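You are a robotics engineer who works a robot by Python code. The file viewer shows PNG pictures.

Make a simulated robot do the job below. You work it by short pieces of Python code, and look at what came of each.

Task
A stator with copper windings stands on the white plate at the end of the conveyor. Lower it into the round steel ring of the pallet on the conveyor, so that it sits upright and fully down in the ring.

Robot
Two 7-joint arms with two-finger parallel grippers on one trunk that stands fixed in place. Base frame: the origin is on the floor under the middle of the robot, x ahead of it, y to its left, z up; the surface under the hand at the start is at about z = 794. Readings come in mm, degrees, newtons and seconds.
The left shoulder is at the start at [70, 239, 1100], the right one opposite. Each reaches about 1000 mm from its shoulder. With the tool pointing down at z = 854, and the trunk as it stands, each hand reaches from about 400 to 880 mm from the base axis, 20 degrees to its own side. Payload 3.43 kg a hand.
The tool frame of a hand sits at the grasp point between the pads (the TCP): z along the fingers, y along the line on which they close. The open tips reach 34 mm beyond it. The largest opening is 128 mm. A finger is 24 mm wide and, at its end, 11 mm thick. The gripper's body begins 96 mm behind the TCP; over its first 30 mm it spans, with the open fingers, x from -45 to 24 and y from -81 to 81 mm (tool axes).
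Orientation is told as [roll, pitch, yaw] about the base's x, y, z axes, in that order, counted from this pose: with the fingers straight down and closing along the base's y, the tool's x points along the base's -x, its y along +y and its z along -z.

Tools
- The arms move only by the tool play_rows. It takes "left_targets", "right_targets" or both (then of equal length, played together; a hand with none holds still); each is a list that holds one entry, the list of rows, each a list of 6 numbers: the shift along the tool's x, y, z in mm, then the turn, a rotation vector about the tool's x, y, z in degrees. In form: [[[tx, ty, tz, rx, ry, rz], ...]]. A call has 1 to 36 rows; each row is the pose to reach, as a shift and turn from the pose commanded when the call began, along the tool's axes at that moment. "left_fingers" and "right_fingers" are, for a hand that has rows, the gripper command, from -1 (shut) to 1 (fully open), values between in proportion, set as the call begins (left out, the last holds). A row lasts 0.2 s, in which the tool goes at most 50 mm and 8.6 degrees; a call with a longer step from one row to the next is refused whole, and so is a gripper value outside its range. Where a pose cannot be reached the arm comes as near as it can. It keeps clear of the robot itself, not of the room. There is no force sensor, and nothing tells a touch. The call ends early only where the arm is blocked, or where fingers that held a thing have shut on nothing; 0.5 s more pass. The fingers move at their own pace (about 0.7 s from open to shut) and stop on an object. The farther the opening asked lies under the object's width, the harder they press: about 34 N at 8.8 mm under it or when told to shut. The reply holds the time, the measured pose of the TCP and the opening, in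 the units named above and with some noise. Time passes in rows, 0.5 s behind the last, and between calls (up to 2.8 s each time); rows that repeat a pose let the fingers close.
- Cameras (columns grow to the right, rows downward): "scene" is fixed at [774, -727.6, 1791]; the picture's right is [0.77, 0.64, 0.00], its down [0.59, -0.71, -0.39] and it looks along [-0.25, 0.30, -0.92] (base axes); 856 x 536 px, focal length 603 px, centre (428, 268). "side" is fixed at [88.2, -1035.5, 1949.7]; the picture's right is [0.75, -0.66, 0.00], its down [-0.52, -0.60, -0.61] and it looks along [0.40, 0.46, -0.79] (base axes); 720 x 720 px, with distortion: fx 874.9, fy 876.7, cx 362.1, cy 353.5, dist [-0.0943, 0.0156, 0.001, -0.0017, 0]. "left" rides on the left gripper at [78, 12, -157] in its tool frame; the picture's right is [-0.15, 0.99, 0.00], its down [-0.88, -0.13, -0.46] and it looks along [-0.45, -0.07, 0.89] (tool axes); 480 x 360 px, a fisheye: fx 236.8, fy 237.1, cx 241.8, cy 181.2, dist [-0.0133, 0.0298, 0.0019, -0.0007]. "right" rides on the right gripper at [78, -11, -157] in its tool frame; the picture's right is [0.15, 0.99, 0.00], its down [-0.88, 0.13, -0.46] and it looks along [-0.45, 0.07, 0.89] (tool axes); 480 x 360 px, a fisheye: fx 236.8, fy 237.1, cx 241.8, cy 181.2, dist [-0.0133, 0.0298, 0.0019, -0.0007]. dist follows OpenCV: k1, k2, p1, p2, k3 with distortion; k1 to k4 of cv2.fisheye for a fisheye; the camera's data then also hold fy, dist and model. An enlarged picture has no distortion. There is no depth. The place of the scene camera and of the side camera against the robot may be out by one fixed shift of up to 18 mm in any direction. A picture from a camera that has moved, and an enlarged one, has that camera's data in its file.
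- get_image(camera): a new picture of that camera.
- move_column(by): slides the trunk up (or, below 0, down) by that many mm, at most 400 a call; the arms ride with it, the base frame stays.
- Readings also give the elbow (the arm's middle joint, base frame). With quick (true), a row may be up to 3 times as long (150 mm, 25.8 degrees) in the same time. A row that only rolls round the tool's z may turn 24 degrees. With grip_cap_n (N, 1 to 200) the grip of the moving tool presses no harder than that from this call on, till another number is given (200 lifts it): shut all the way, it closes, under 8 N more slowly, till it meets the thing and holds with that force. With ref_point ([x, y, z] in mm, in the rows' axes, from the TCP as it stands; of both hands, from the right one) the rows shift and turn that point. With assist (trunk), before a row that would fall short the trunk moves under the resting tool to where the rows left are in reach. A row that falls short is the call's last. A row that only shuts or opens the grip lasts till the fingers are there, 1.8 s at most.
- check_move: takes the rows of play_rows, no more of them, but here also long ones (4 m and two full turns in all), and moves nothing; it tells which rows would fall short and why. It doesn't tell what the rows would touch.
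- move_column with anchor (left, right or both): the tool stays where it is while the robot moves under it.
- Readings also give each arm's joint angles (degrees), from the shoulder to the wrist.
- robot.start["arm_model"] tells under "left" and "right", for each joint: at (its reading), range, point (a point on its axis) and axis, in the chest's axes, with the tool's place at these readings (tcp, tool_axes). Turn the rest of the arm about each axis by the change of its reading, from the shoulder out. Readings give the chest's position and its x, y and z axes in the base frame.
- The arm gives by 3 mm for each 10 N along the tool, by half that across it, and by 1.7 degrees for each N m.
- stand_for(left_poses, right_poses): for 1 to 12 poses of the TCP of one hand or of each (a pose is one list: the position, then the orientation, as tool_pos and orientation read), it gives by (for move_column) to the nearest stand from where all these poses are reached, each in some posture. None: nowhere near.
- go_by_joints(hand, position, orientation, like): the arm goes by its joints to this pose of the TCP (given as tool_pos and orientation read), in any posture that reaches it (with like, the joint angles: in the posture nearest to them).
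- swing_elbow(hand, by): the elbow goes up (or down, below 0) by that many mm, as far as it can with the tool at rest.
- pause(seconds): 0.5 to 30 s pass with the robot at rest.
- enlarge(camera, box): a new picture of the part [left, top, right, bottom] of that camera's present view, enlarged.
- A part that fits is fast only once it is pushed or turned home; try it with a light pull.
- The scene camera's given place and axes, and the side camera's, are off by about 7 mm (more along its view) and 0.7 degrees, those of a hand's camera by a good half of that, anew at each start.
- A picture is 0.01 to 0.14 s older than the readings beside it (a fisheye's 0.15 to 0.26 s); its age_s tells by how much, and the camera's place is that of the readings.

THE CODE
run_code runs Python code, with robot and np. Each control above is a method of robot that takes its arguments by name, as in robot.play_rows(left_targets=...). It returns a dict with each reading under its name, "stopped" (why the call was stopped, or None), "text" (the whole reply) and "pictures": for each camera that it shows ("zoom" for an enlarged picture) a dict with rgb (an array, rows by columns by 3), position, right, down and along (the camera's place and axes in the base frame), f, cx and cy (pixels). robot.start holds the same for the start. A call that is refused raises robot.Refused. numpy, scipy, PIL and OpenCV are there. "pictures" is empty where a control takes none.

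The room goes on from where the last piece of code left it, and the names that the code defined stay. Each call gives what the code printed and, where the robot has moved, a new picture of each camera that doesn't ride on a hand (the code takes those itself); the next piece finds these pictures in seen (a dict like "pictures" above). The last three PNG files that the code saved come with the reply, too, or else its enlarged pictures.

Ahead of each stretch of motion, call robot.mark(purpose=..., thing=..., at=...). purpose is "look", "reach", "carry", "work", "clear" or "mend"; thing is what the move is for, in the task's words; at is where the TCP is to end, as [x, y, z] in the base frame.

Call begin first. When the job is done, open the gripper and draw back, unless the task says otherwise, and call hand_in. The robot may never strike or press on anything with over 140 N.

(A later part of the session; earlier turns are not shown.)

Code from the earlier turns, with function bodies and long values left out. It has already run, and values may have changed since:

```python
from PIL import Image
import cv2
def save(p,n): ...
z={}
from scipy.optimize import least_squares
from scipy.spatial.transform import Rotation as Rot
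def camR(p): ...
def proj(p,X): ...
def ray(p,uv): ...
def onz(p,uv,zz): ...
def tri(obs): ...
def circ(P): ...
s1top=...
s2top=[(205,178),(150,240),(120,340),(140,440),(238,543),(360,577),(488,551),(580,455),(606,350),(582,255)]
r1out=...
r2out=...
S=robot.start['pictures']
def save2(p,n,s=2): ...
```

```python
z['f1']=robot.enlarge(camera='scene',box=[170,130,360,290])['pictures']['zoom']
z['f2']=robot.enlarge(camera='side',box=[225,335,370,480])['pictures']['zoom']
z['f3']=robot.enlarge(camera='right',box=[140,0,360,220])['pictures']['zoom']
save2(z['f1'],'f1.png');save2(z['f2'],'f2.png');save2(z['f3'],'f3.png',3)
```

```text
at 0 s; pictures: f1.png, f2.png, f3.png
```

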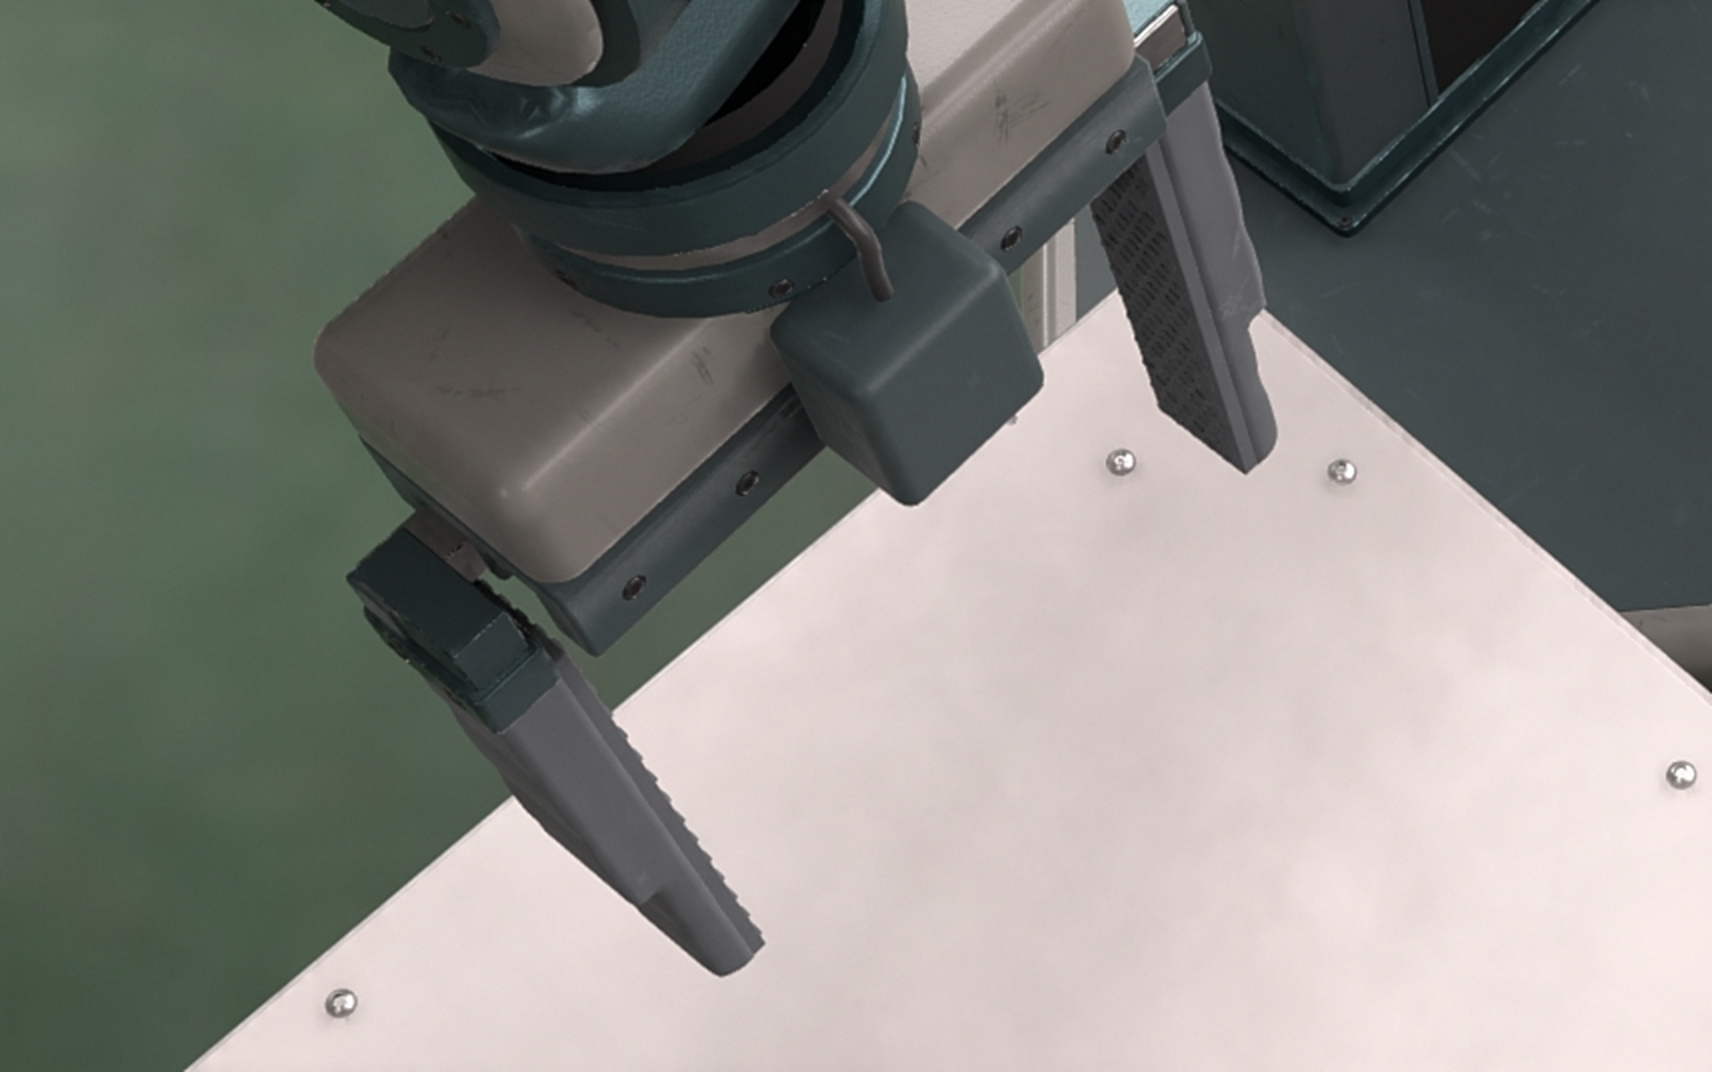

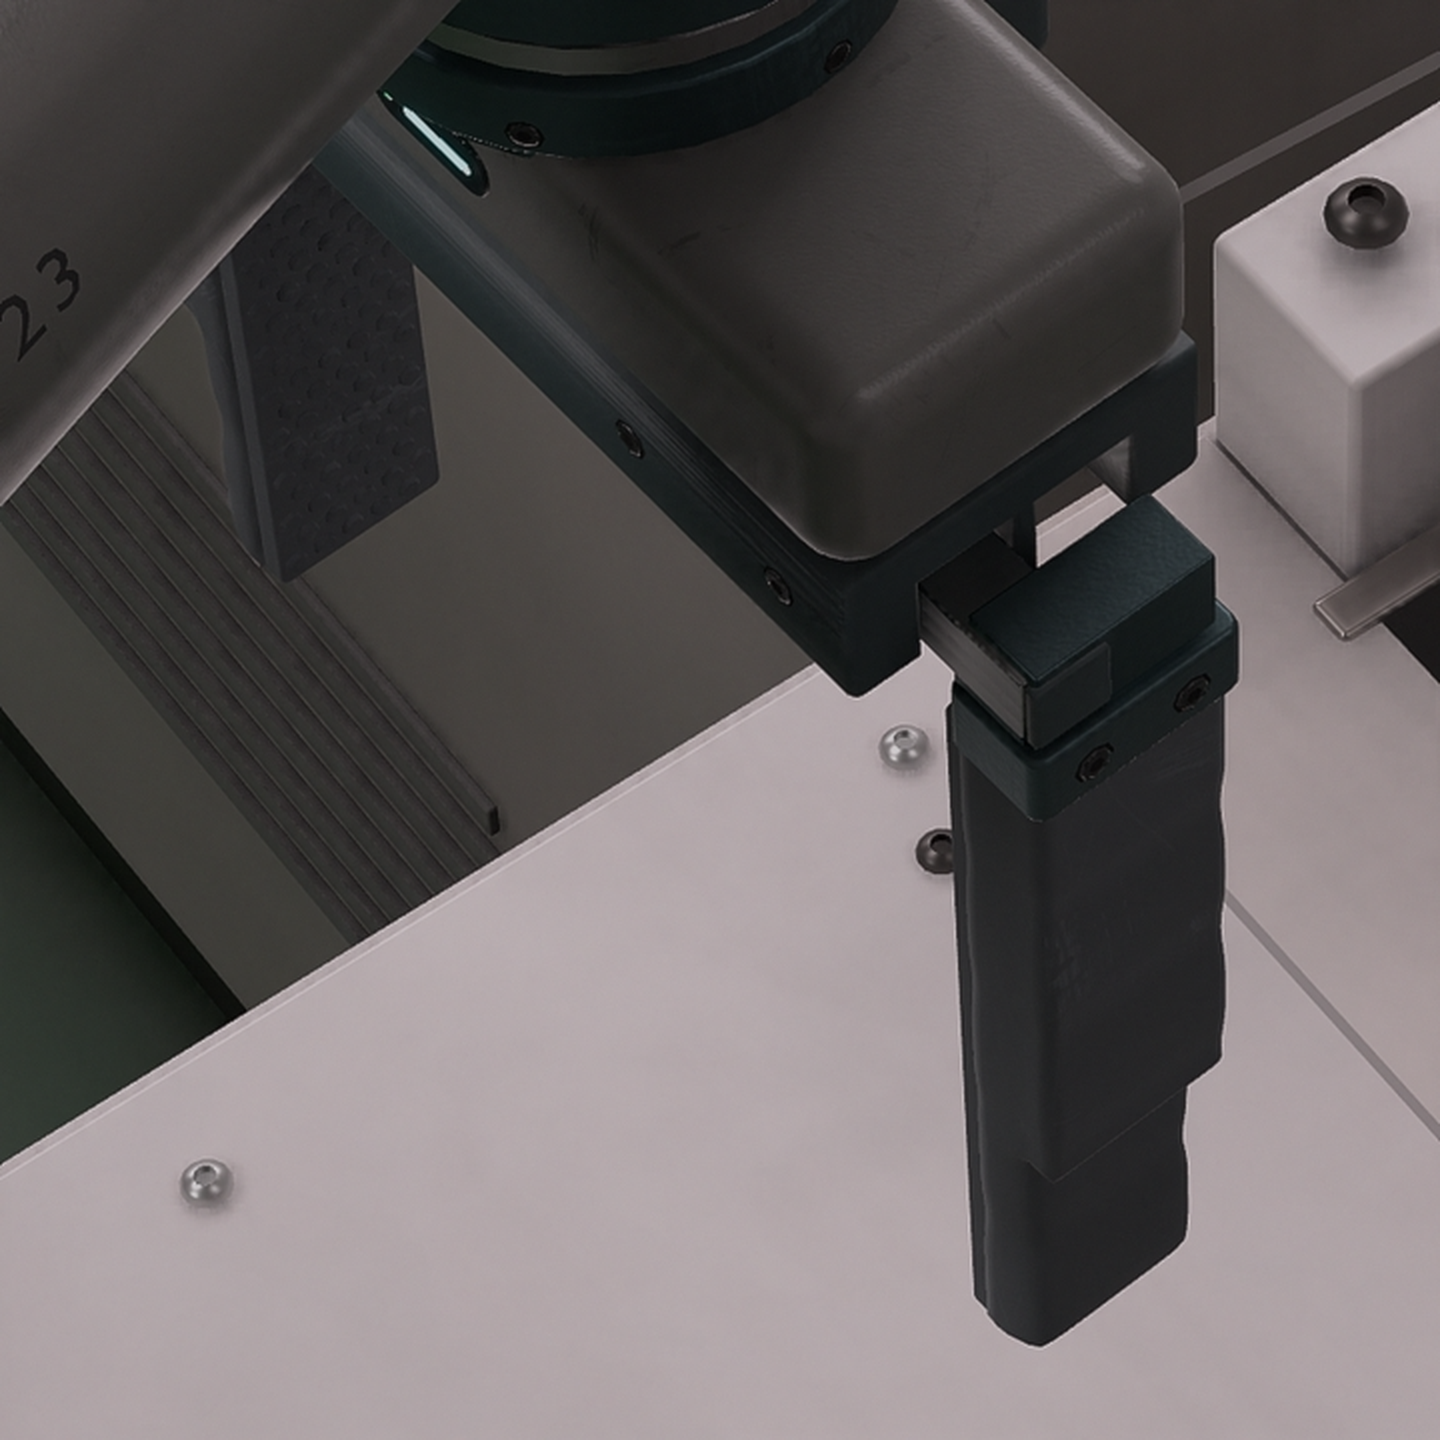

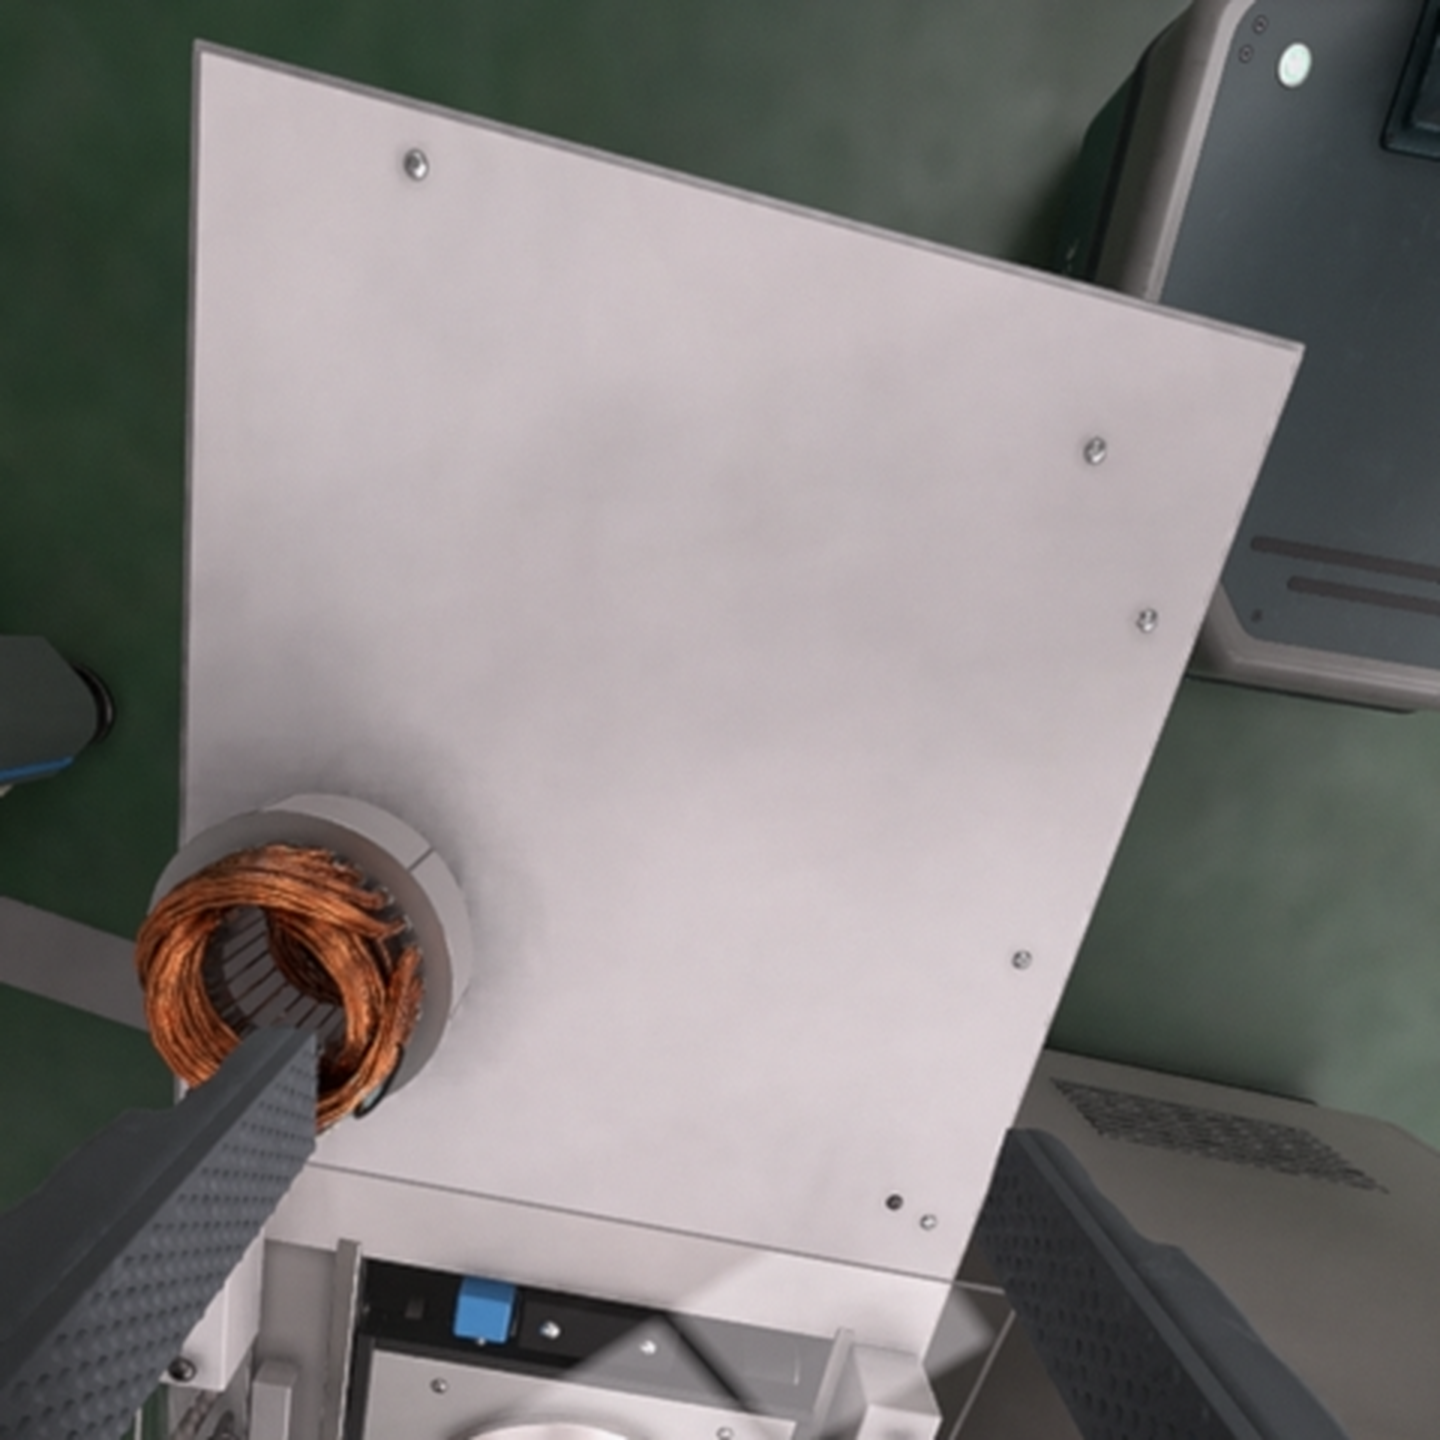

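```python
R0=np.diag([-1.,1,-1])
def Rtool(o): return Rot.from_euler('xyz',o,degrees=True).as_matrix()@R0
z['S1']=S['scene'];z['S2']=S['side']
camof={'s1':'scene','r1':'scene','c1':'scene','f1':'scene','S1':'scene','s2':'side','r2':'side','c2':'side','f2':'side','S2':'side','hs':'right','hp':'right','f3':'right','h0':'right','c3':'left','l0':'left'}
sc={'c1':(2,2),'c2':(2,2),'c3':(2,2),'f1':(2,2),'f2':(2,2),'f3':(3,3),'hp':(2,1.5),'hs':(2,1.5),'h0':(2,2),'l0':(2,2)}
ties={
'A':dict(c1=(670,162),c3=(674,147),hp=(733,231),f2=(940,851),f3=(894,1202)),
'B':dict(c1=(710,143),c3=(714,157),hp=(768,245),f2=(904,747),f3=(928,1222)),
'C':dict(c1=(889,231),c2=(95,420),c3=(726,357),hp=(742,422),f2=(1366,213)),
'D':dict(c1=(1018,341),c2=(247,328),c3=(777,469)),
'E':dict(c1=(1277,571),c2=(524,164)),
'F':dict(c1=(1402,678),c2=(640,93)),
'G':dict(c1=(219,764),c2=(640,1173),c3=(62,318),f3=(181,1369)),
'H':dict(c1=(342,892),c2=(796,1054),c3=(158,431)),
'I':dict(c2=(1106,819),c3=(325,628)),
'J':dict(c2=(1212,738),c3=(376,688)),
'K':dict(c1=(594,549),c2=(392,823),c3=(486,338),hp=(382,328)),
'L':dict(c1=(674,463),c2=(302,727),c3=(567,333),hp=(483,341)),
'M':dict(c1=(582,705),c2=(576,851),c3=(438,408),hp=(269,371)),
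'N':dict(c1=(824,441),c2=(302,571),c3=(674,393),hp=(561,408)),
'O':dict(c1=(961,487),c2=(372,455),hp=(583,474)),
'P':dict(c1=(688,757),c2=(651,741),c3=(485,480),hp=(283,438)),
'Q':dict(c1=(845,537),c2=(421,556),c3=(645,452),hp=(497,450)),
'R':dict(c1=(916,933),c2=(847,563)),
'S':dict(c1=(786,997),c2=(901,702)),
'T':dict(c1=(935,1051),c2=(959,580)),
'p1':dict(f1=(341,1002),S2=(233,694),f3=(416,164)),
'p2':dict(f1=(1121,462),S2=(153.5,540),f3=(1095,450)),
'p3':dict(f1=(1342,471),S2=(168,501.5),f3=(1147,620)),
'p4':dict(f1=(1681,774),f2=(206,1182),f3=(1022,959)),
'cab1':dict(c1=(1027,57),S2=(132,146),l0=(273,301)),
'cab2':dict(S1=(717,65),S2=(327,61),l0=(811,272)),
'cab3':dict(S1=(771,470),S2=(521,210)),
}
pose0=(np.array(robot.start['right_tool_pos']),Rtool(robot.start['right_orientation']))
poseof={k:pose0 for k in camof}
# finger corners: (sx tool, sy tool)
fing=[('f1',(1160,405),1,1),('f1',(1246,473),-1,1),('f2',(284,582),1,1),('f2',(439,479),-1,1),('f3',(1008,1130),1,1),('f3',(978,1245),-1,1),
('f1',(765,943),-1,-1),('f2',(974,1296),1,-1),('hs',(565,490),1,-1),('hs',(563,650),-1,-1)]
cams=['scene','side','right','left']
def corr(p,c):
    q=dict(p);R=camR(p)
    q['position']=np.array(p['position'])+c[:3]@R
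    R2=Rot.from_rotvec(np.radians(c[3:6])).as_matrix()@R
    q['right'],q['down'],q['along']=R2
    return q
def px(k,uv): return np.array(uv,float)/np.array(sc.get(k,(1,1)))
def bundle():
    names=list(ties)
    X0=[tri([(z[k],px(k,uv)) for k,uv in ties[n].items()])[0] for n in names]
    x0=np.r_[np.zeros(24),np.zeros(3),13,64,34,np.ravel(X0)]
    def res(x,verbose=False):
        C={c:x[6*i:6*i+6] for i,c in enumerate(cams)};sh=x[24:27];w,hy,tz=x[27:30];X=x[30:].reshape(-1,3)
        P={k:corr(z[k],C[camof[k]]) for k in camof}
        r=[]
        for n,Xi in zip(names,X):
            for k,uv in ties[n].items():
                e=(proj(P[k],Xi)[0]-px(k,uv)); s=max(0.6,z[k]['f']/2500)*(2 if n.startswith('cab') else 1); r+=list(e/s)
                if verbose and np.abs(e/s).max()>1.5: print(n,k,e)
            if n in('p1','p2','p3','p4','A','B'): r.append((Xi[2]-795.5)/3)
        pl=[X[names.index(n)][2] for n in('p1','p2','p3','p4','A','B')]; r+=list((pl-np.mean(pl))/0.3)
        pl=[X[names.index(n)][2] for n in 'CDEFGHIJ']; r+=list((pl-np.mean(pl))/0.4)
        for k,uv,sx,sy in fing:
            t,R=poseof[k]; e=proj(P[k],t+R@np.array([sx*w,sy*hy,tz]))[0]-px(k,uv); r+=list(e/2.5)
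            if verbose: print('f',k,e)
        for c in cams:
            if c in('scene','side'):
                d=C[c][:3]-camR(S[c])@sh; r+=list(d/np.array([5,5,8]))+list(C[c][3:]/0.5)
            else: r+=list(C[c][:3]/3)+list(C[c][3:]/0.3)
        r+=list(sh/8)+[(w-13)/2,(hy-64)/1,(tz-34)/1]
        return np.array(r)
    s=least_squares(res,x0,loss='soft_l1');res(s.x,True)
    C={c:s.x[6*i:6*i+6] for i,c in enumerate(cams)}
    print(C,s.x[24:30],s.cost)
    return C,dict(zip(names,s.x[30:].reshape(-1,3)))
C,XP=bundle()
for n in XP: print(n,XP[n])
def Z(k): return corr(z[k],C[camof[k]])
for zz in [855,860,865,870]:
    print(zz,'stator',circ(onz(Z('s1'),s1top,zz))[:2],circ(onz(Z('s2'),s2top,zz))[:2])
for zz in [840,845,850]:
    print(zz,'ring',circ(onz(Z('r1'),r1out,zz))[:2],circ(onz(Z('r2'),r2out,zz))[:2])
```

```text
G f3 [  0.66 -42.49]
cab1 S2 [175.9  186.25]
cab2 S2 [-179.47   64.23]
cab2 l0 [-3.88 19.57]
f f1 [0.25 1.14]
f f1 [0.02 0.16]
f f2 [-0.35  0.5 ]
f f2 [-0.56  0.34]
f f3 [ 0.15 -0.7 ]
f f3 [-1.   -3.12]
f f1 [ 0.58 -1.33]
f f2 [0.83 0.14]
f hs [-0.1 -0.3]
f hs [-0.09  1.85]
{'scene': array([ 4.45, -4.1 ,  9.26, -0.25, -0.36,  0.15]), 'side': array([ 0.31, -3.31, 13.54, -0.19, -0.41,  0.36]), 'right': array([-2.78, -0.81, -9.67, -0.2 , -0.12, -0.02]), 'left': array([-2.75,  2.37,  2.  , -0.25, -0.07,  0.9 ])} [ 2.02  5.73 -3.92 11.62 64.74 33.55] 608.1320723049495
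A [ 546.82 -427.77  794.71]
B [ 554.82 -408.72  794.66]
C [ 651.36 -408.7   851.95]
D [ 722.16 -412.94  852.2 ]
E [ 858.48 -423.04  852.13]
F [ 919.69 -426.48  852.08]
G [ 584.19 -748.02  852.12]
H [ 652.67 -751.85  852.12]
I [ 798.61 -760.59  852.14]
J [ 851.72 -763.65  852.18]
K [ 635.6  -585.75  807.09]
L [ 638.58 -535.69  807.27]
M [ 673.78 -637.95  812.27]
N [ 682.67 -488.34  812.48]
O [ 739.24 -466.61  812.28]
P [ 720.73 -627.    822.63]
Q [ 715.12 -516.85  822.48]
R [ 830.92 -621.04  822.84]
S [ 806.68 -670.99  812.34]
T [ 863.   -649.39  812.81]
p1 [ 195.64 -677.35  794.67]
p2 [ 238.67 -428.67  794.65]
p3 [ 288.32 -391.14  794.71]
p4 [ 422.83 -400.79  794.72]
cab1 [ 641.62 -281.78  800.57]
cab2 [685.08 253.99 892.27]
cab3 [1138.37 -310.41  797.52]
855 stator (array([ 441.29, -690.84]), np.float64(57.31269507723564)) (array([ 456.19, -684.32]), np.float64(56.872482296233265))
860 stator (array([ 443.08, -690.99]), np.float64(57.00425400245946)) (array([ 454.53, -685.9 ]), np.float64(56.61062631454125))
865 stator (array([ 444.86, -691.15]), np.float64(56.69581292766794)) (array([ 452.87, -687.48]), np.float64(56.34877033287239))
870 stator (array([ 446.64, -691.3 ]), np.float64(56.38737185289076)) (array([ 451.21, -689.06]), np.float64(56.08691435119381))
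840 ring (array([ 773.31, -566.  ]), np.float64(64.17747041304573)) (array([ 785.97, -560.44]), np.float64(63.400463607727666))
845 ring (array([ 773.3 , -566.81]), np.float64(63.83757272200853)) (array([ 782.83, -562.56]), np.float64(63.11252826187755))
850 ring (array([ 773.3 , -567.62]), np.float64(63.49767503098199)) (array([ 779.7 , -564.68]), np.float64(62.82459291604364))
at 0 s; pictures: none, as the robot has not moved
```

```python
del ties['G']['f3']; ties['H']['f3']=(181,1369)
ties['cab1']=dict(c1=(1027,57),l0=(273,301))
ties['cab2']=dict(S1=(717,65),S2=(132,146),l0=(811,272))
C,XP=bundle()
for n in XP: print(n,XP[n])
for zz in [860,865,870,875]:
    print(zz,'stator',circ(onz(Z('s1'),s1top,zz))[:2],circ(onz(Z('s2'),s2top,zz))[:2])
for zz in [840,845,850,855]:
    print(zz,'ring',circ(onz(Z('r1'),r1out,zz))[:2],circ(onz(Z('r2'),r2out,zz))[:2])
```

```text
cab2 S1 [-0.75  4.53]
f f1 [-0.58  1.49]
f f1 [-0.69  0.52]
f f2 [-0.77  0.06]
f f2 [-0.94 -0.26]
f f3 [-0.13 -0.81]
f f3 [-1.23 -3.2 ]
f f1 [ 0.09 -0.02]
f f2 [ 1.04 -0.41]
f hs [ 0.08 -0.46]
f hs [0.19 1.58]
{'scene': array([ 6.76, -5.51, 10.23, -0.14, -0.19,  0.03]), 'side': array([-0.59, -3.76, 13.49, -0.14, -0.47,  0.31]), 'right': array([-2.05, -0.7 , -9.87, -0.24,  0.05, -0.01]), 'left': array([-3.94,  2.29, -0.14, -0.2 , -0.2 ,  0.84])} [ 2.36  7.53 -4.26 11.64 64.77 33.83] 20.665038527935472
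A [ 546.56 -428.74  794.8 ]
B [ 554.56 -409.71  794.75]
C [ 651.12 -409.72  852.04]
D [ 721.93 -414.05  852.31]
E [ 858.02 -424.33  852.22]
F [ 919.13 -427.84  852.19]
G [ 583.5  -748.55  852.13]
H [ 652.13 -752.55  852.23]
I [ 798.14 -761.5   852.21]
J [ 851.25 -764.62  852.24]
K [ 635.22 -586.62  807.25]
L [ 638.23 -536.61  807.4 ]
M [ 673.36 -638.81  812.45]
N [ 682.36 -489.34  812.57]
O [ 738.86 -467.74  812.41]
P [ 720.31 -627.88  822.84]
Q [ 714.77 -517.85  822.62]
R [ 830.35 -622.06  823.02]
S [ 806.09 -671.96  812.52]
T [ 862.37 -650.44  813.01]
p1 [ 195.09 -677.81  794.81]
p2 [ 238.63 -429.34  794.75]
p3 [ 288.34 -391.92  794.8 ]
p4 [ 422.76 -401.68  794.82]
cab1 [ 641.74 -283.61  798.09]
cab2 [680.79 338.41 795.55]
cab3 [1136.62 -313.14  799.01]
860 stator (array([ 442.55, -691.44]), np.float64(57.00814014172193)) (array([ 454.16, -686.36]), np.float64(56.6011843714226))
865 stator (array([ 444.34, -691.57]), np.float64(56.699566087137185)) (array([ 452.5 , -687.94]), np.float64(56.3394467576024))
870 stator (array([ 446.13, -691.71]), np.float64(56.39099203255324)) (array([ 450.84, -689.51]), np.float64(56.07770914377736))
875 stator (array([ 447.93, -691.84]), np.float64(56.082417977975815)) (array([ 449.18, -691.09]), np.float64(55.81597152995992))
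840 ring (array([ 772.84, -566.93]), np.float64(64.09695239678395)) (array([ 785.61, -561.43]), np.float64(63.3675760887838))
845 ring (array([ 772.84, -567.72]), np.float64(63.75736055064805)) (array([ 782.47, -563.54]), np.float64(63.07987071532623))
850 ring (array([ 772.84, -568.51]), np.float64(63.41776870450273)) (array([ 779.34, -565.65]), np.float64(62.792165341877826))
855 ring (array([ 772.85, -569.3 ]), np.float64(63.078176858362596)) (array([ 776.2 , -567.76]), np.float64(62.504459968425685))
at 0 s; pictures: none, as the robot has not moved
```

```python
z['r3']=robot.enlarge(camera='scene',box=[440,397,536,491])['pictures']['zoom'];camof['r3']='scene'
z['r4']=robot.enlarge(camera='side',box=[432,328,546,442])['pictures']['zoom'];camof['r4']='side'
z['r5']=robot.enlarge(camera='left',box=[30,180,95,245])['pictures']['zoom'];camof['r5']='left'
def fitc(obs,x0):
    def res(x):
        r=[]
        for k,uv in obs:
            P=onz(Z(k),uv,x[2]); r+=list(np.linalg.norm(P[:,:2]-x[:2],axis=1)-x[3])
        return np.array(r)
    s=least_squares(res,x0,loss='soft_l1',f_scale=0.3);return s.x,np.std(s.fun)
hstop=px('hs',[(260,305),(310,237),(440,181),(520,178),(650,207),(738,262),(800,345),(820,420),(812,475),(770,535)])
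print('stator top',fitc([('s1',s1top),('s2',s2top),('hs',hstop)],[448,-691,877,56]))
s1bot=[(618,250),(622,300),(606,366),(540,443),(462,471),(400,470),(350,452)]
s2bot=[(130,495),(170,575),(237,629),(300,655),(360,662),(420,655),(476,634),(540,582),(575,525)]
hsbot=px('hs',[(525,156),(580,153),(680,172),(784,232),(840,305),(857,370),(848,425)])
print('stator bot',fitc([('s1',s1bot),('s2',s2bot),('hs',hsbot)],[448,-691,835,56]))
save2(z['r3'],'r3.png');save2(z['r4'],'r4.png');save2(z['r5'],'r5.png')
```

```text
stator top (array([ 448.58, -691.8 ,  876.88,   55.83]), np.float64(0.3326830457653223))
stator bot (array([ 448.61, -691.99,  828.72,   56.14]), np.float64(0.33441050304600983))
at 0 s; pictures: r3.png, r4.png, r5.png
```

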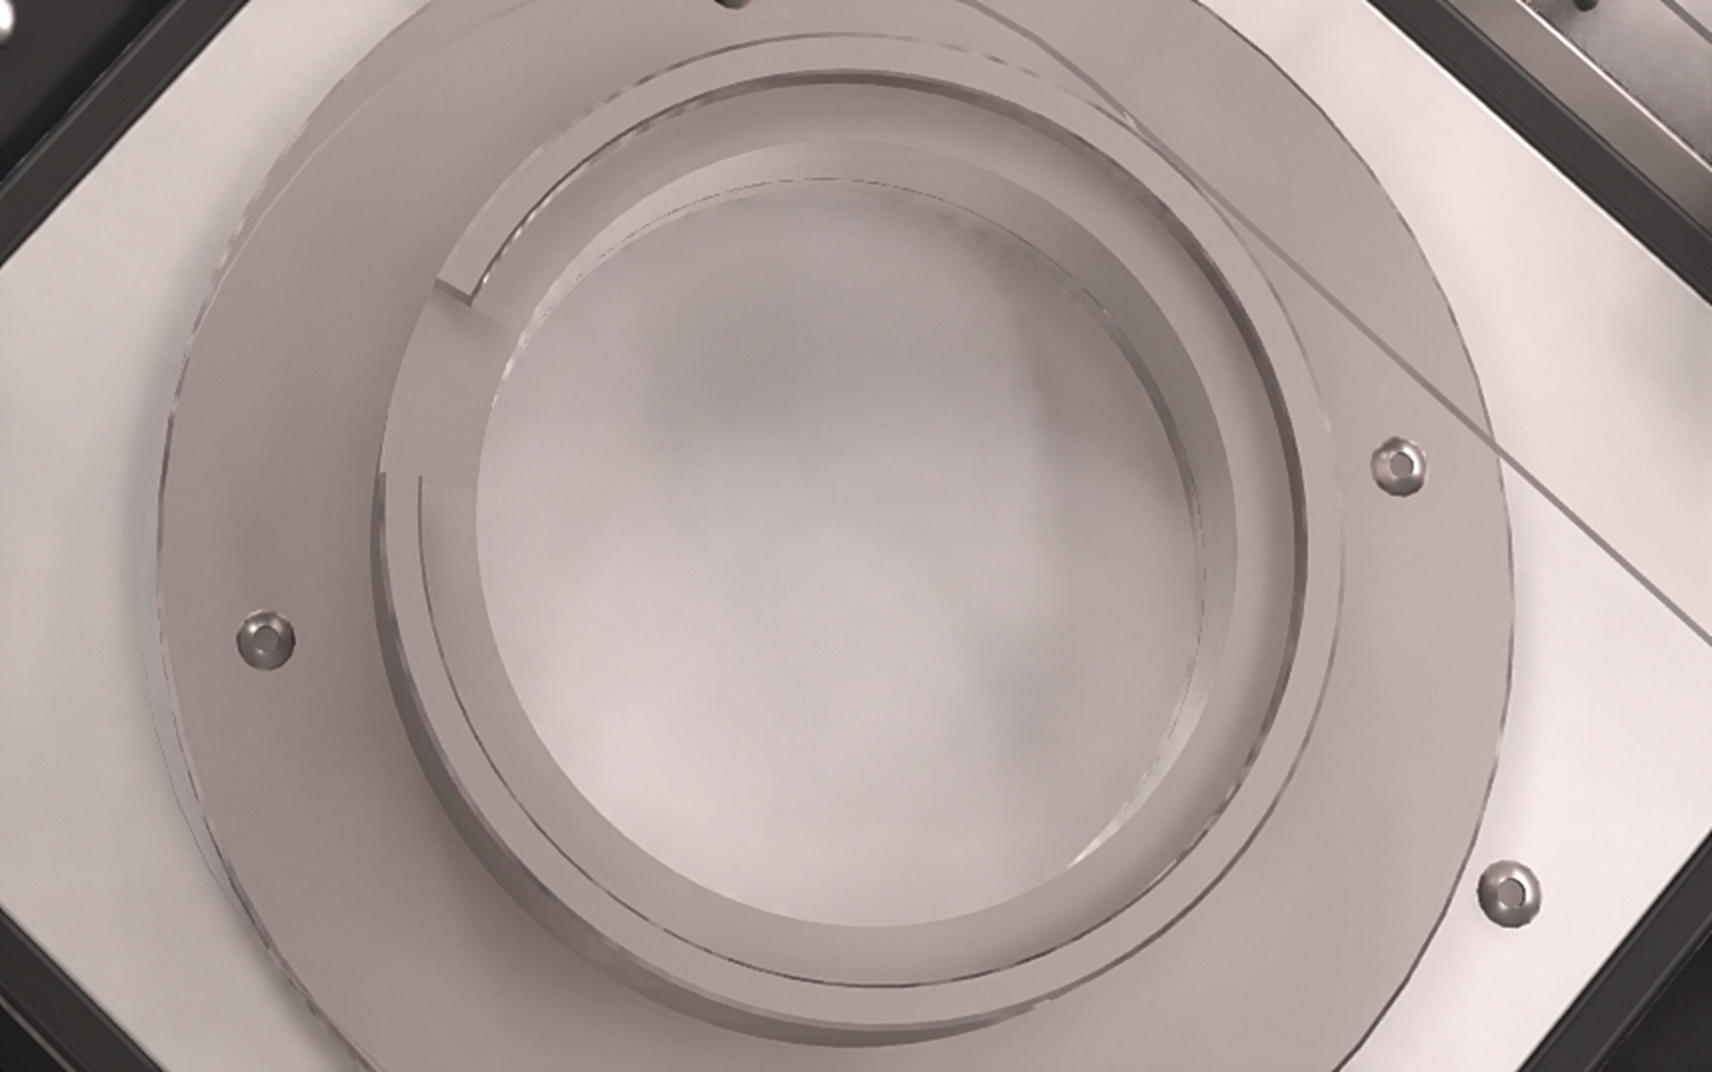

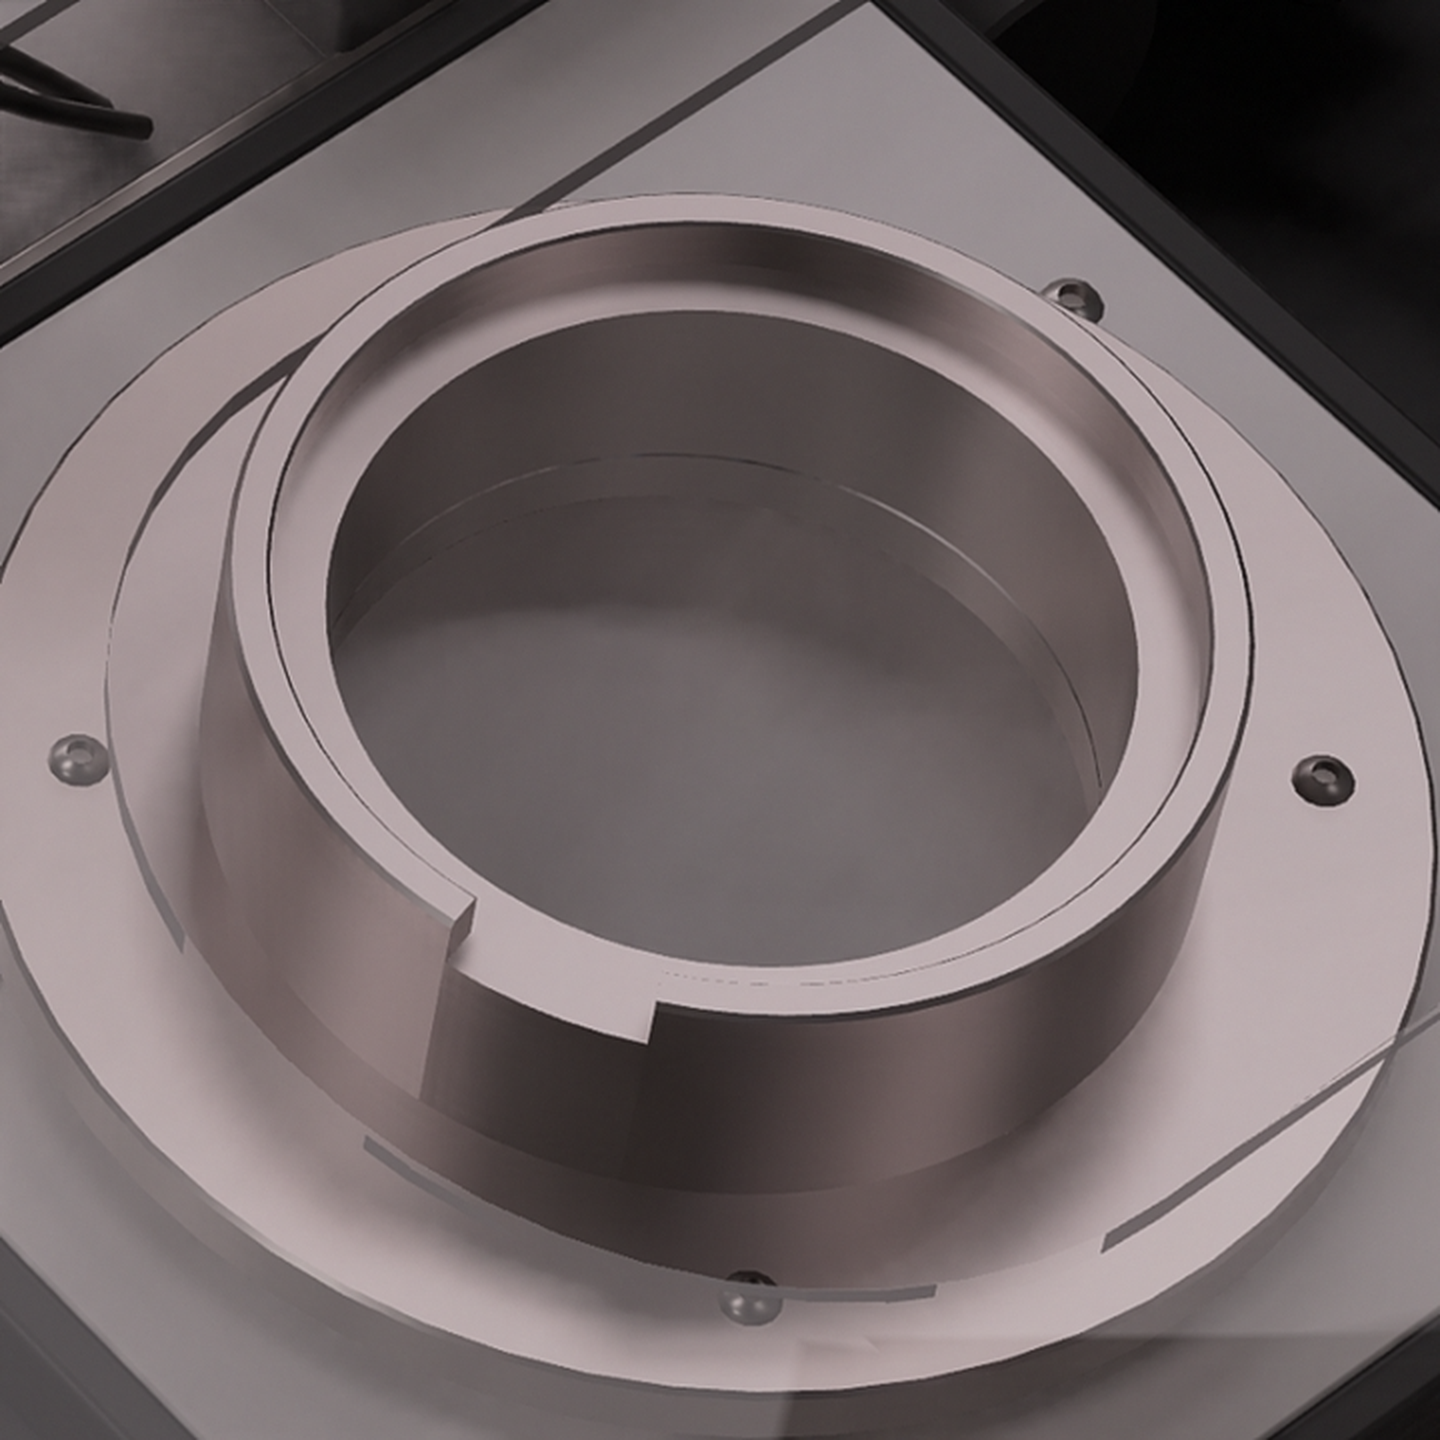

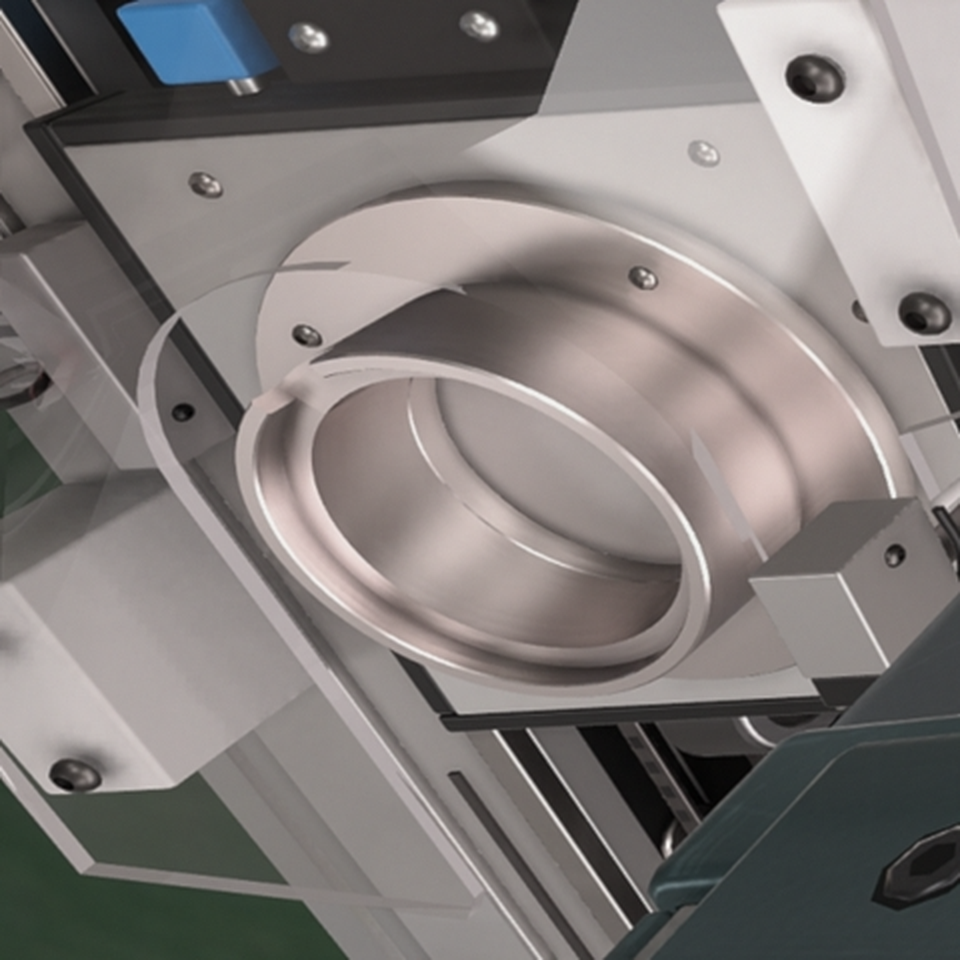

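```python
for k in('r3','r4','r5'): sc[k]=(2,2)
in3=px('r3',[(420,480),(430,610),(480,745),(580,875),(720,960),(880,987),(1040,955),(1180,860),(1275,720),(1307,540),(1280,385),(1190,220),(1030,100),(850,69),(680,101),(560,178),(480,285)])
in4=px('r4',[(700,221),(560,238),(420,303),(310,420),(268,570),(300,710),(400,840),(760,984),(900,976),(1040,920),(1165,805),(1214,640),(1180,490),(1060,345),(880,246)])
seat3=px('r3',[(477,510),(510,680),(620,835),(760,912),(880,926),(1000,902),(1140,805),(1215,670),(1238,540),(1200,370),(1080,215),(860,140),(700,172),(580,255)])
seat4=px('r4',[(700,310),(560,331),(420,412),(345,520),(327,610),(360,740),(470,870),(620,948),(780,967),(950,935),(1090,820),(1139,670),(1100,520),(990,400),(850,330)])
rim=fitc([('r3',in3),('r4',in4)],[772,-570,860,58]);seat=fitc([('r3',seat3),('r4',seat4)],[772,-570,850,50])
print(rim,seat)
print('notch top',tri([(Z('r3'),px('r3',(474,293))),(Z('r4'),px('r4',(475,898)))]))
print('sensor +y',tri([(Z('c1'),px('c1',(1128,338))),(Z('c2'),px('c2',(314,153)))]),tri([(Z('c1'),px('c1',(1156,441))),(Z('c2'),px('c2',(424,152)))]))
print('sensor -y knob',tri([(Z('c1'),px('c1',(426,1018))),(Z('c2'),px('c2',(966,885)))]))
print('cover corner',tri([(Z('c1'),px('c1',(768,52))),(Z('c3'),px('c3',(700,181)))]),onz(Z('c1'),px('c1',[(112,708),(768,52)]),850))
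# winding top
w1=[(375,97),(300,118),(243,182),(232,230)];w2=[(372,68),(290,90),(450,84),(520,140)]
for zz in(900,910,920):
    print(zz,np.linalg.norm(onz(Z('s1'),w1,zz)[:,:2]-[448.6,-691.9],axis=1),np.linalg.norm(onz(Z('s2'),w2,zz)[:,:2]-[448.6,-691.9],axis=1))
for zz in(880,890,900):
    d=onz(Z('s1'),[(585,268),(563,337),(515,140),(410,380)],zz)[:,:2]-[448.6,-691.9];print('conn',zz,np.linalg.norm(d,axis=1),np.degrees(np.arctan2(d[:,1],d[:,0])))
d=onz(Z('s1'),[(579,332),(428,441),(264,376),(567,158),(410,95)],877)[:,:2]-[448.6,-691.9];print('grooves',np.degrees(np.arctan2(d[:,1],d[:,0])))
for yaw in(0,-20,-40):
    print(yaw,robot.stand_for(right_poses=[[448.6,-691.9,880,0,0,yaw],[448.6,-691.9,990,0,0,yaw],[772.8,-570,990,0,0,yaw],[772.8,-570,900,0,0,yaw]])['text'])
```

```text
(array([ 772.78, -569.94,  859.9 ,   57.84]), np.float64(0.34873888314337326)) (array([ 772.87, -570.06,  851.83,   49.91]), np.float64(0.3562176900360158))
notch top (array([ 716.06, -580.08,  859.25]), [np.float64(0.13802423148022527), np.float64(0.13802423148000514)])
sensor +y (array([ 757.65, -407.14,  918.37]), [np.float64(0.05660400562378992), np.float64(0.056604005623820945)]) (array([ 789.07, -432.79,  917.37]), [np.float64(0.3592896938056659), np.float64(0.3592896938057204)])
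sensor -y knob (array([ 709.91, -761.74,  907.09]), [np.float64(0.4308066817675741), np.float64(0.4308066817677071)])
cover corner (array([ 559.89, -377.38,  850.1 ]), [np.float64(0.24740486699499636), np.float64(0.24740486699496636)]) [[ 536.36 -760.28  850.  ]
 [ 559.63 -377.39  850.  ]]
900 [49.38 54.06 54.53 52.36] [58.8  55.65 58.34 54.15]
910 [45.7  49.78 50.52 48.94] [53.57 50.85 53.28 49.94]
920 [42.12 45.5  46.56 45.63] [48.34 46.13 48.24 45.91]
conn 880 [53.28 53.57 48.41 36.95] [ 37.81  13.67  94.76 -47.02]
conn 890 [55.41 56.42 47.44 39.27] [ 35.31  12.54  90.46 -43.45]
conn 900 [57.65 59.29 46.75 41.72] [ 33.    11.52  86.   -40.29]
grooves [  17.59  -41.24 -101.69   77.84  137.89]
0 by: None
-20 by: None
-40 by: None
at 0 s; pictures: scene, side
```

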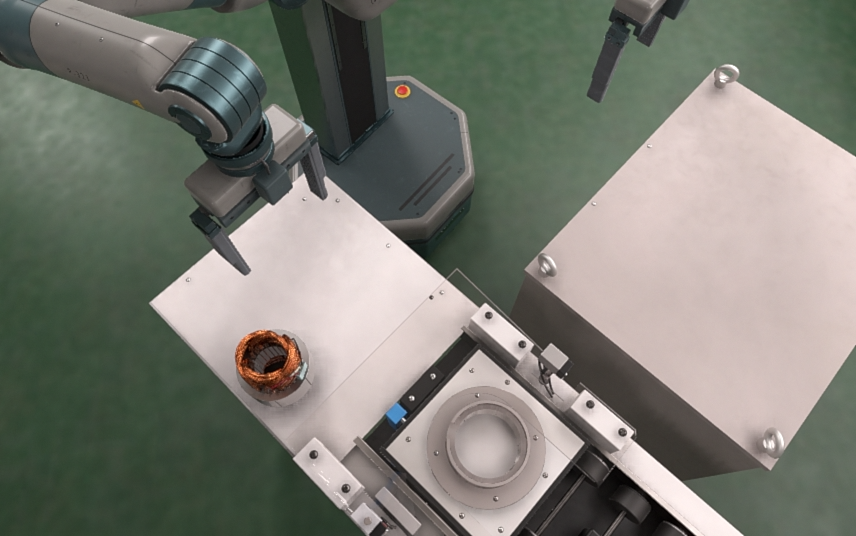

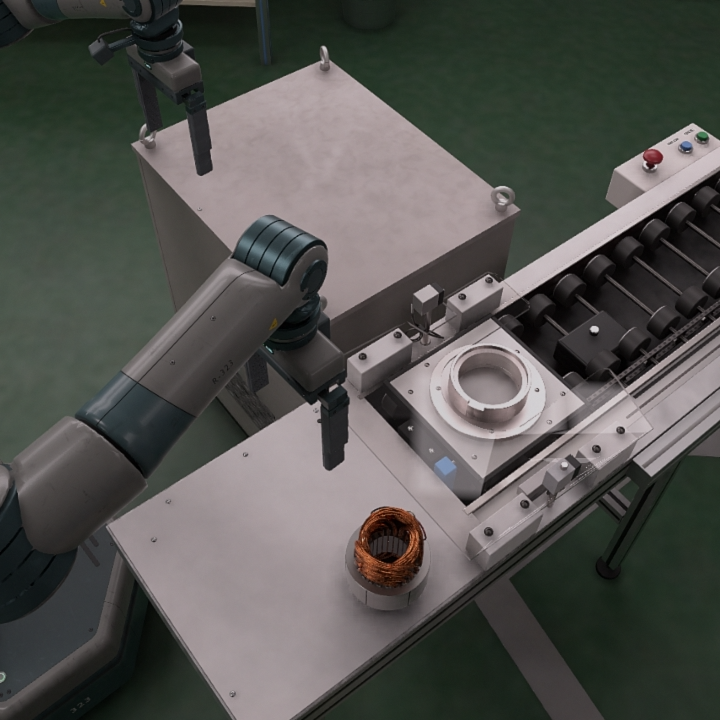

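```python
from scipy.spatial.transform import Slerp
cmd=[pose0[0].copy(),Rtool([0,0,0])]
def rel(t,R,base=None):
    t0,Rb=base or cmd
    return list(np.r_[Rb.T@(np.array(t)-t0),np.degrees(Rot.from_matrix(Rb.T@R).as_rotvec())])
for tilt in(12,15,20):
  for yaw in(-22,):
    o=[0,-tilt,yaw];Rg=Rtool(o)
    g=np.array([448.6,-691.9,862.])-Rg[:,2]*18
    d=np.array([772.8-448.6,-570+691.9,851.8-828.7])
    W=[g+[0,0,90],g,g+[0,0,95],g+d+[0,0,70],g+d,g+d+[0,0,100]]
    print(tilt,yaw,Rg[:,2],g)
    print(robot.stand_for(right_poses=[list(w)+o for w in W])['text'])
    print(robot.check_move(right_targets=[[rel(w,Rg) for w in W]])['text'])
```

```text
12 -22 [ 0.19 -0.08 -0.98] [ 445.13 -690.5   879.61]
by: 100.0
every row is in reach
15 -22 [ 0.24 -0.1  -0.97] [ 444.28 -690.15  879.39]
by: 100.0
every row is in reach
20 -22 [ 0.32 -0.13 -0.94] [ 442.89 -689.59  878.91]
by: 0.0
every row is in reach
at 0 s; pictures: scene, side
```

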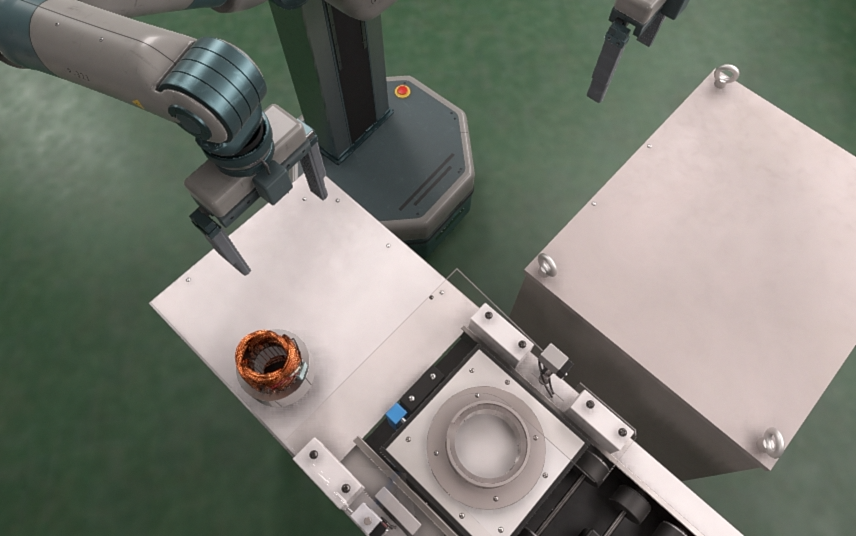

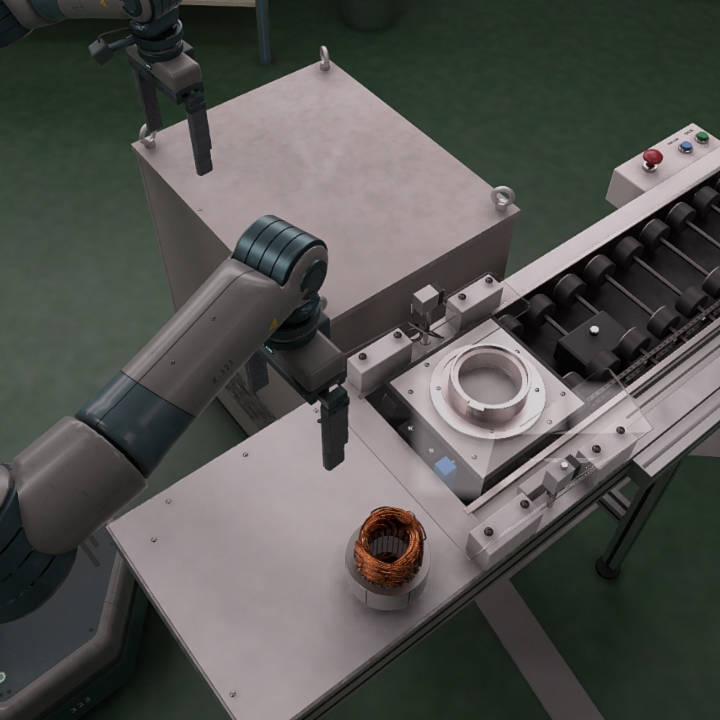

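```python
og=[0,-20,-22];Rg=Rtool(og)
g=np.array([448.6,-691.9,862.])-Rg[:,2]*18
def bez(P,n,ease=True):
    P=np.array(P,float);u=np.linspace(0,1,400)
    from math import comb
    m=len(P)-1;B=sum(comb(m,i)*(u**i*(1-u)**(m-i))[:,None]*P[i] for i in range(m+1))
    L=np.r_[0,np.cumsum(np.linalg.norm(np.diff(B,axis=0),axis=1))];s=np.arange(1,n+1)/n
    if ease: s=0.5-0.5*np.cos(np.pi*s)
    return np.stack([np.interp(s*L[-1],L,B[:,j]) for j in range(3)],1),s
def play(T,Rs,**kw):
    rows=[rel(t,R) for t,R in zip(T,Rs)]
    r=robot.play_rows(right_targets=[[[float(v) for v in row] for row in rows]],**kw)
    cmd[0]=np.array(T[-1],float);cmd[1]=Rs[-1]
    print(r['stopped']);print('\n'.join(l for l in r['text'].split('\n') if not l.startswith('left')))
    return r
def slerp(Ra,Rb,s): return Slerp([0,1],Rot.from_matrix([Ra,Rb]))(np.clip(s,0,1)).as_matrix()
pre=g-Rg[:,2]*65
T,s=bez([cmd[0],[410,-690,1075],pre-Rg[:,2]*50+[10,-4,0],pre],10)
Rs=slerp(cmd[1],Rg,s/0.85)
print(T)
robot.mark(purpose='reach',thing='stator',at=[float(v) for v in g])
r=play(T,Rs,right_fingers=1)
def pose(r): return (np.array(r['right_tool_pos']),Rtool(r['right_orientation']))
def snap(k,cam,box,r,s=2):
    z[k]=robot.enlarge(camera=cam,box=box)['pictures']['zoom'];camof[k]=cam;poseof[k]=pose(r);sc[k]=(s,s);save2(z[k],k+'.png',s)
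print(pre)
snap('g1','scene',[195,285,345,420],r)
snap('g2','side',[310,460,470,620],r)
snap('g3','right',[150,60,340,250],r,3)
```

```text
[[ 407.23 -571.45 1120.96]
 [ 407.65 -586.72 1114.15]
 [ 408.47 -609.47 1101.51]
 [ 409.83 -635.35 1081.45]
 [ 411.86 -658.27 1053.39]
 [ 414.46 -672.91 1020.29]
 [ 417.24 -679.08  988.21]
 [ 419.75 -680.63  962.33]
 [ 421.59 -681.04  945.71]
 [ 422.28 -681.27  939.99]]
None
t: 3.5
right_tool_pos: [422.1, -677.9, 942.0]
right_orientation: [-0.4, -19.9, -22.2]
right_opening: 128.1
right_joint angles: [38.2, 110.6, -44.5, 110.8, 92.8, -63.0, 31.5]
right_elbow: [7.1, -645.9, 1216.4]
right joints allow a turn about the tool's z of: [140.0, -200.0]
trunk travel left (down, up): [-580.0, 360.0]
chest position: [3.7, -1.9, 1099.2]
chest axes: [[1.0, 0.0, -0.003], [0.0, 1.0, 0.0023], [0.003, -0.0023, 1.0]]
[ 422.28 -681.27  939.99]
at 3 s; pictures: scene, side, g1.png, g2.png, g3.png
```

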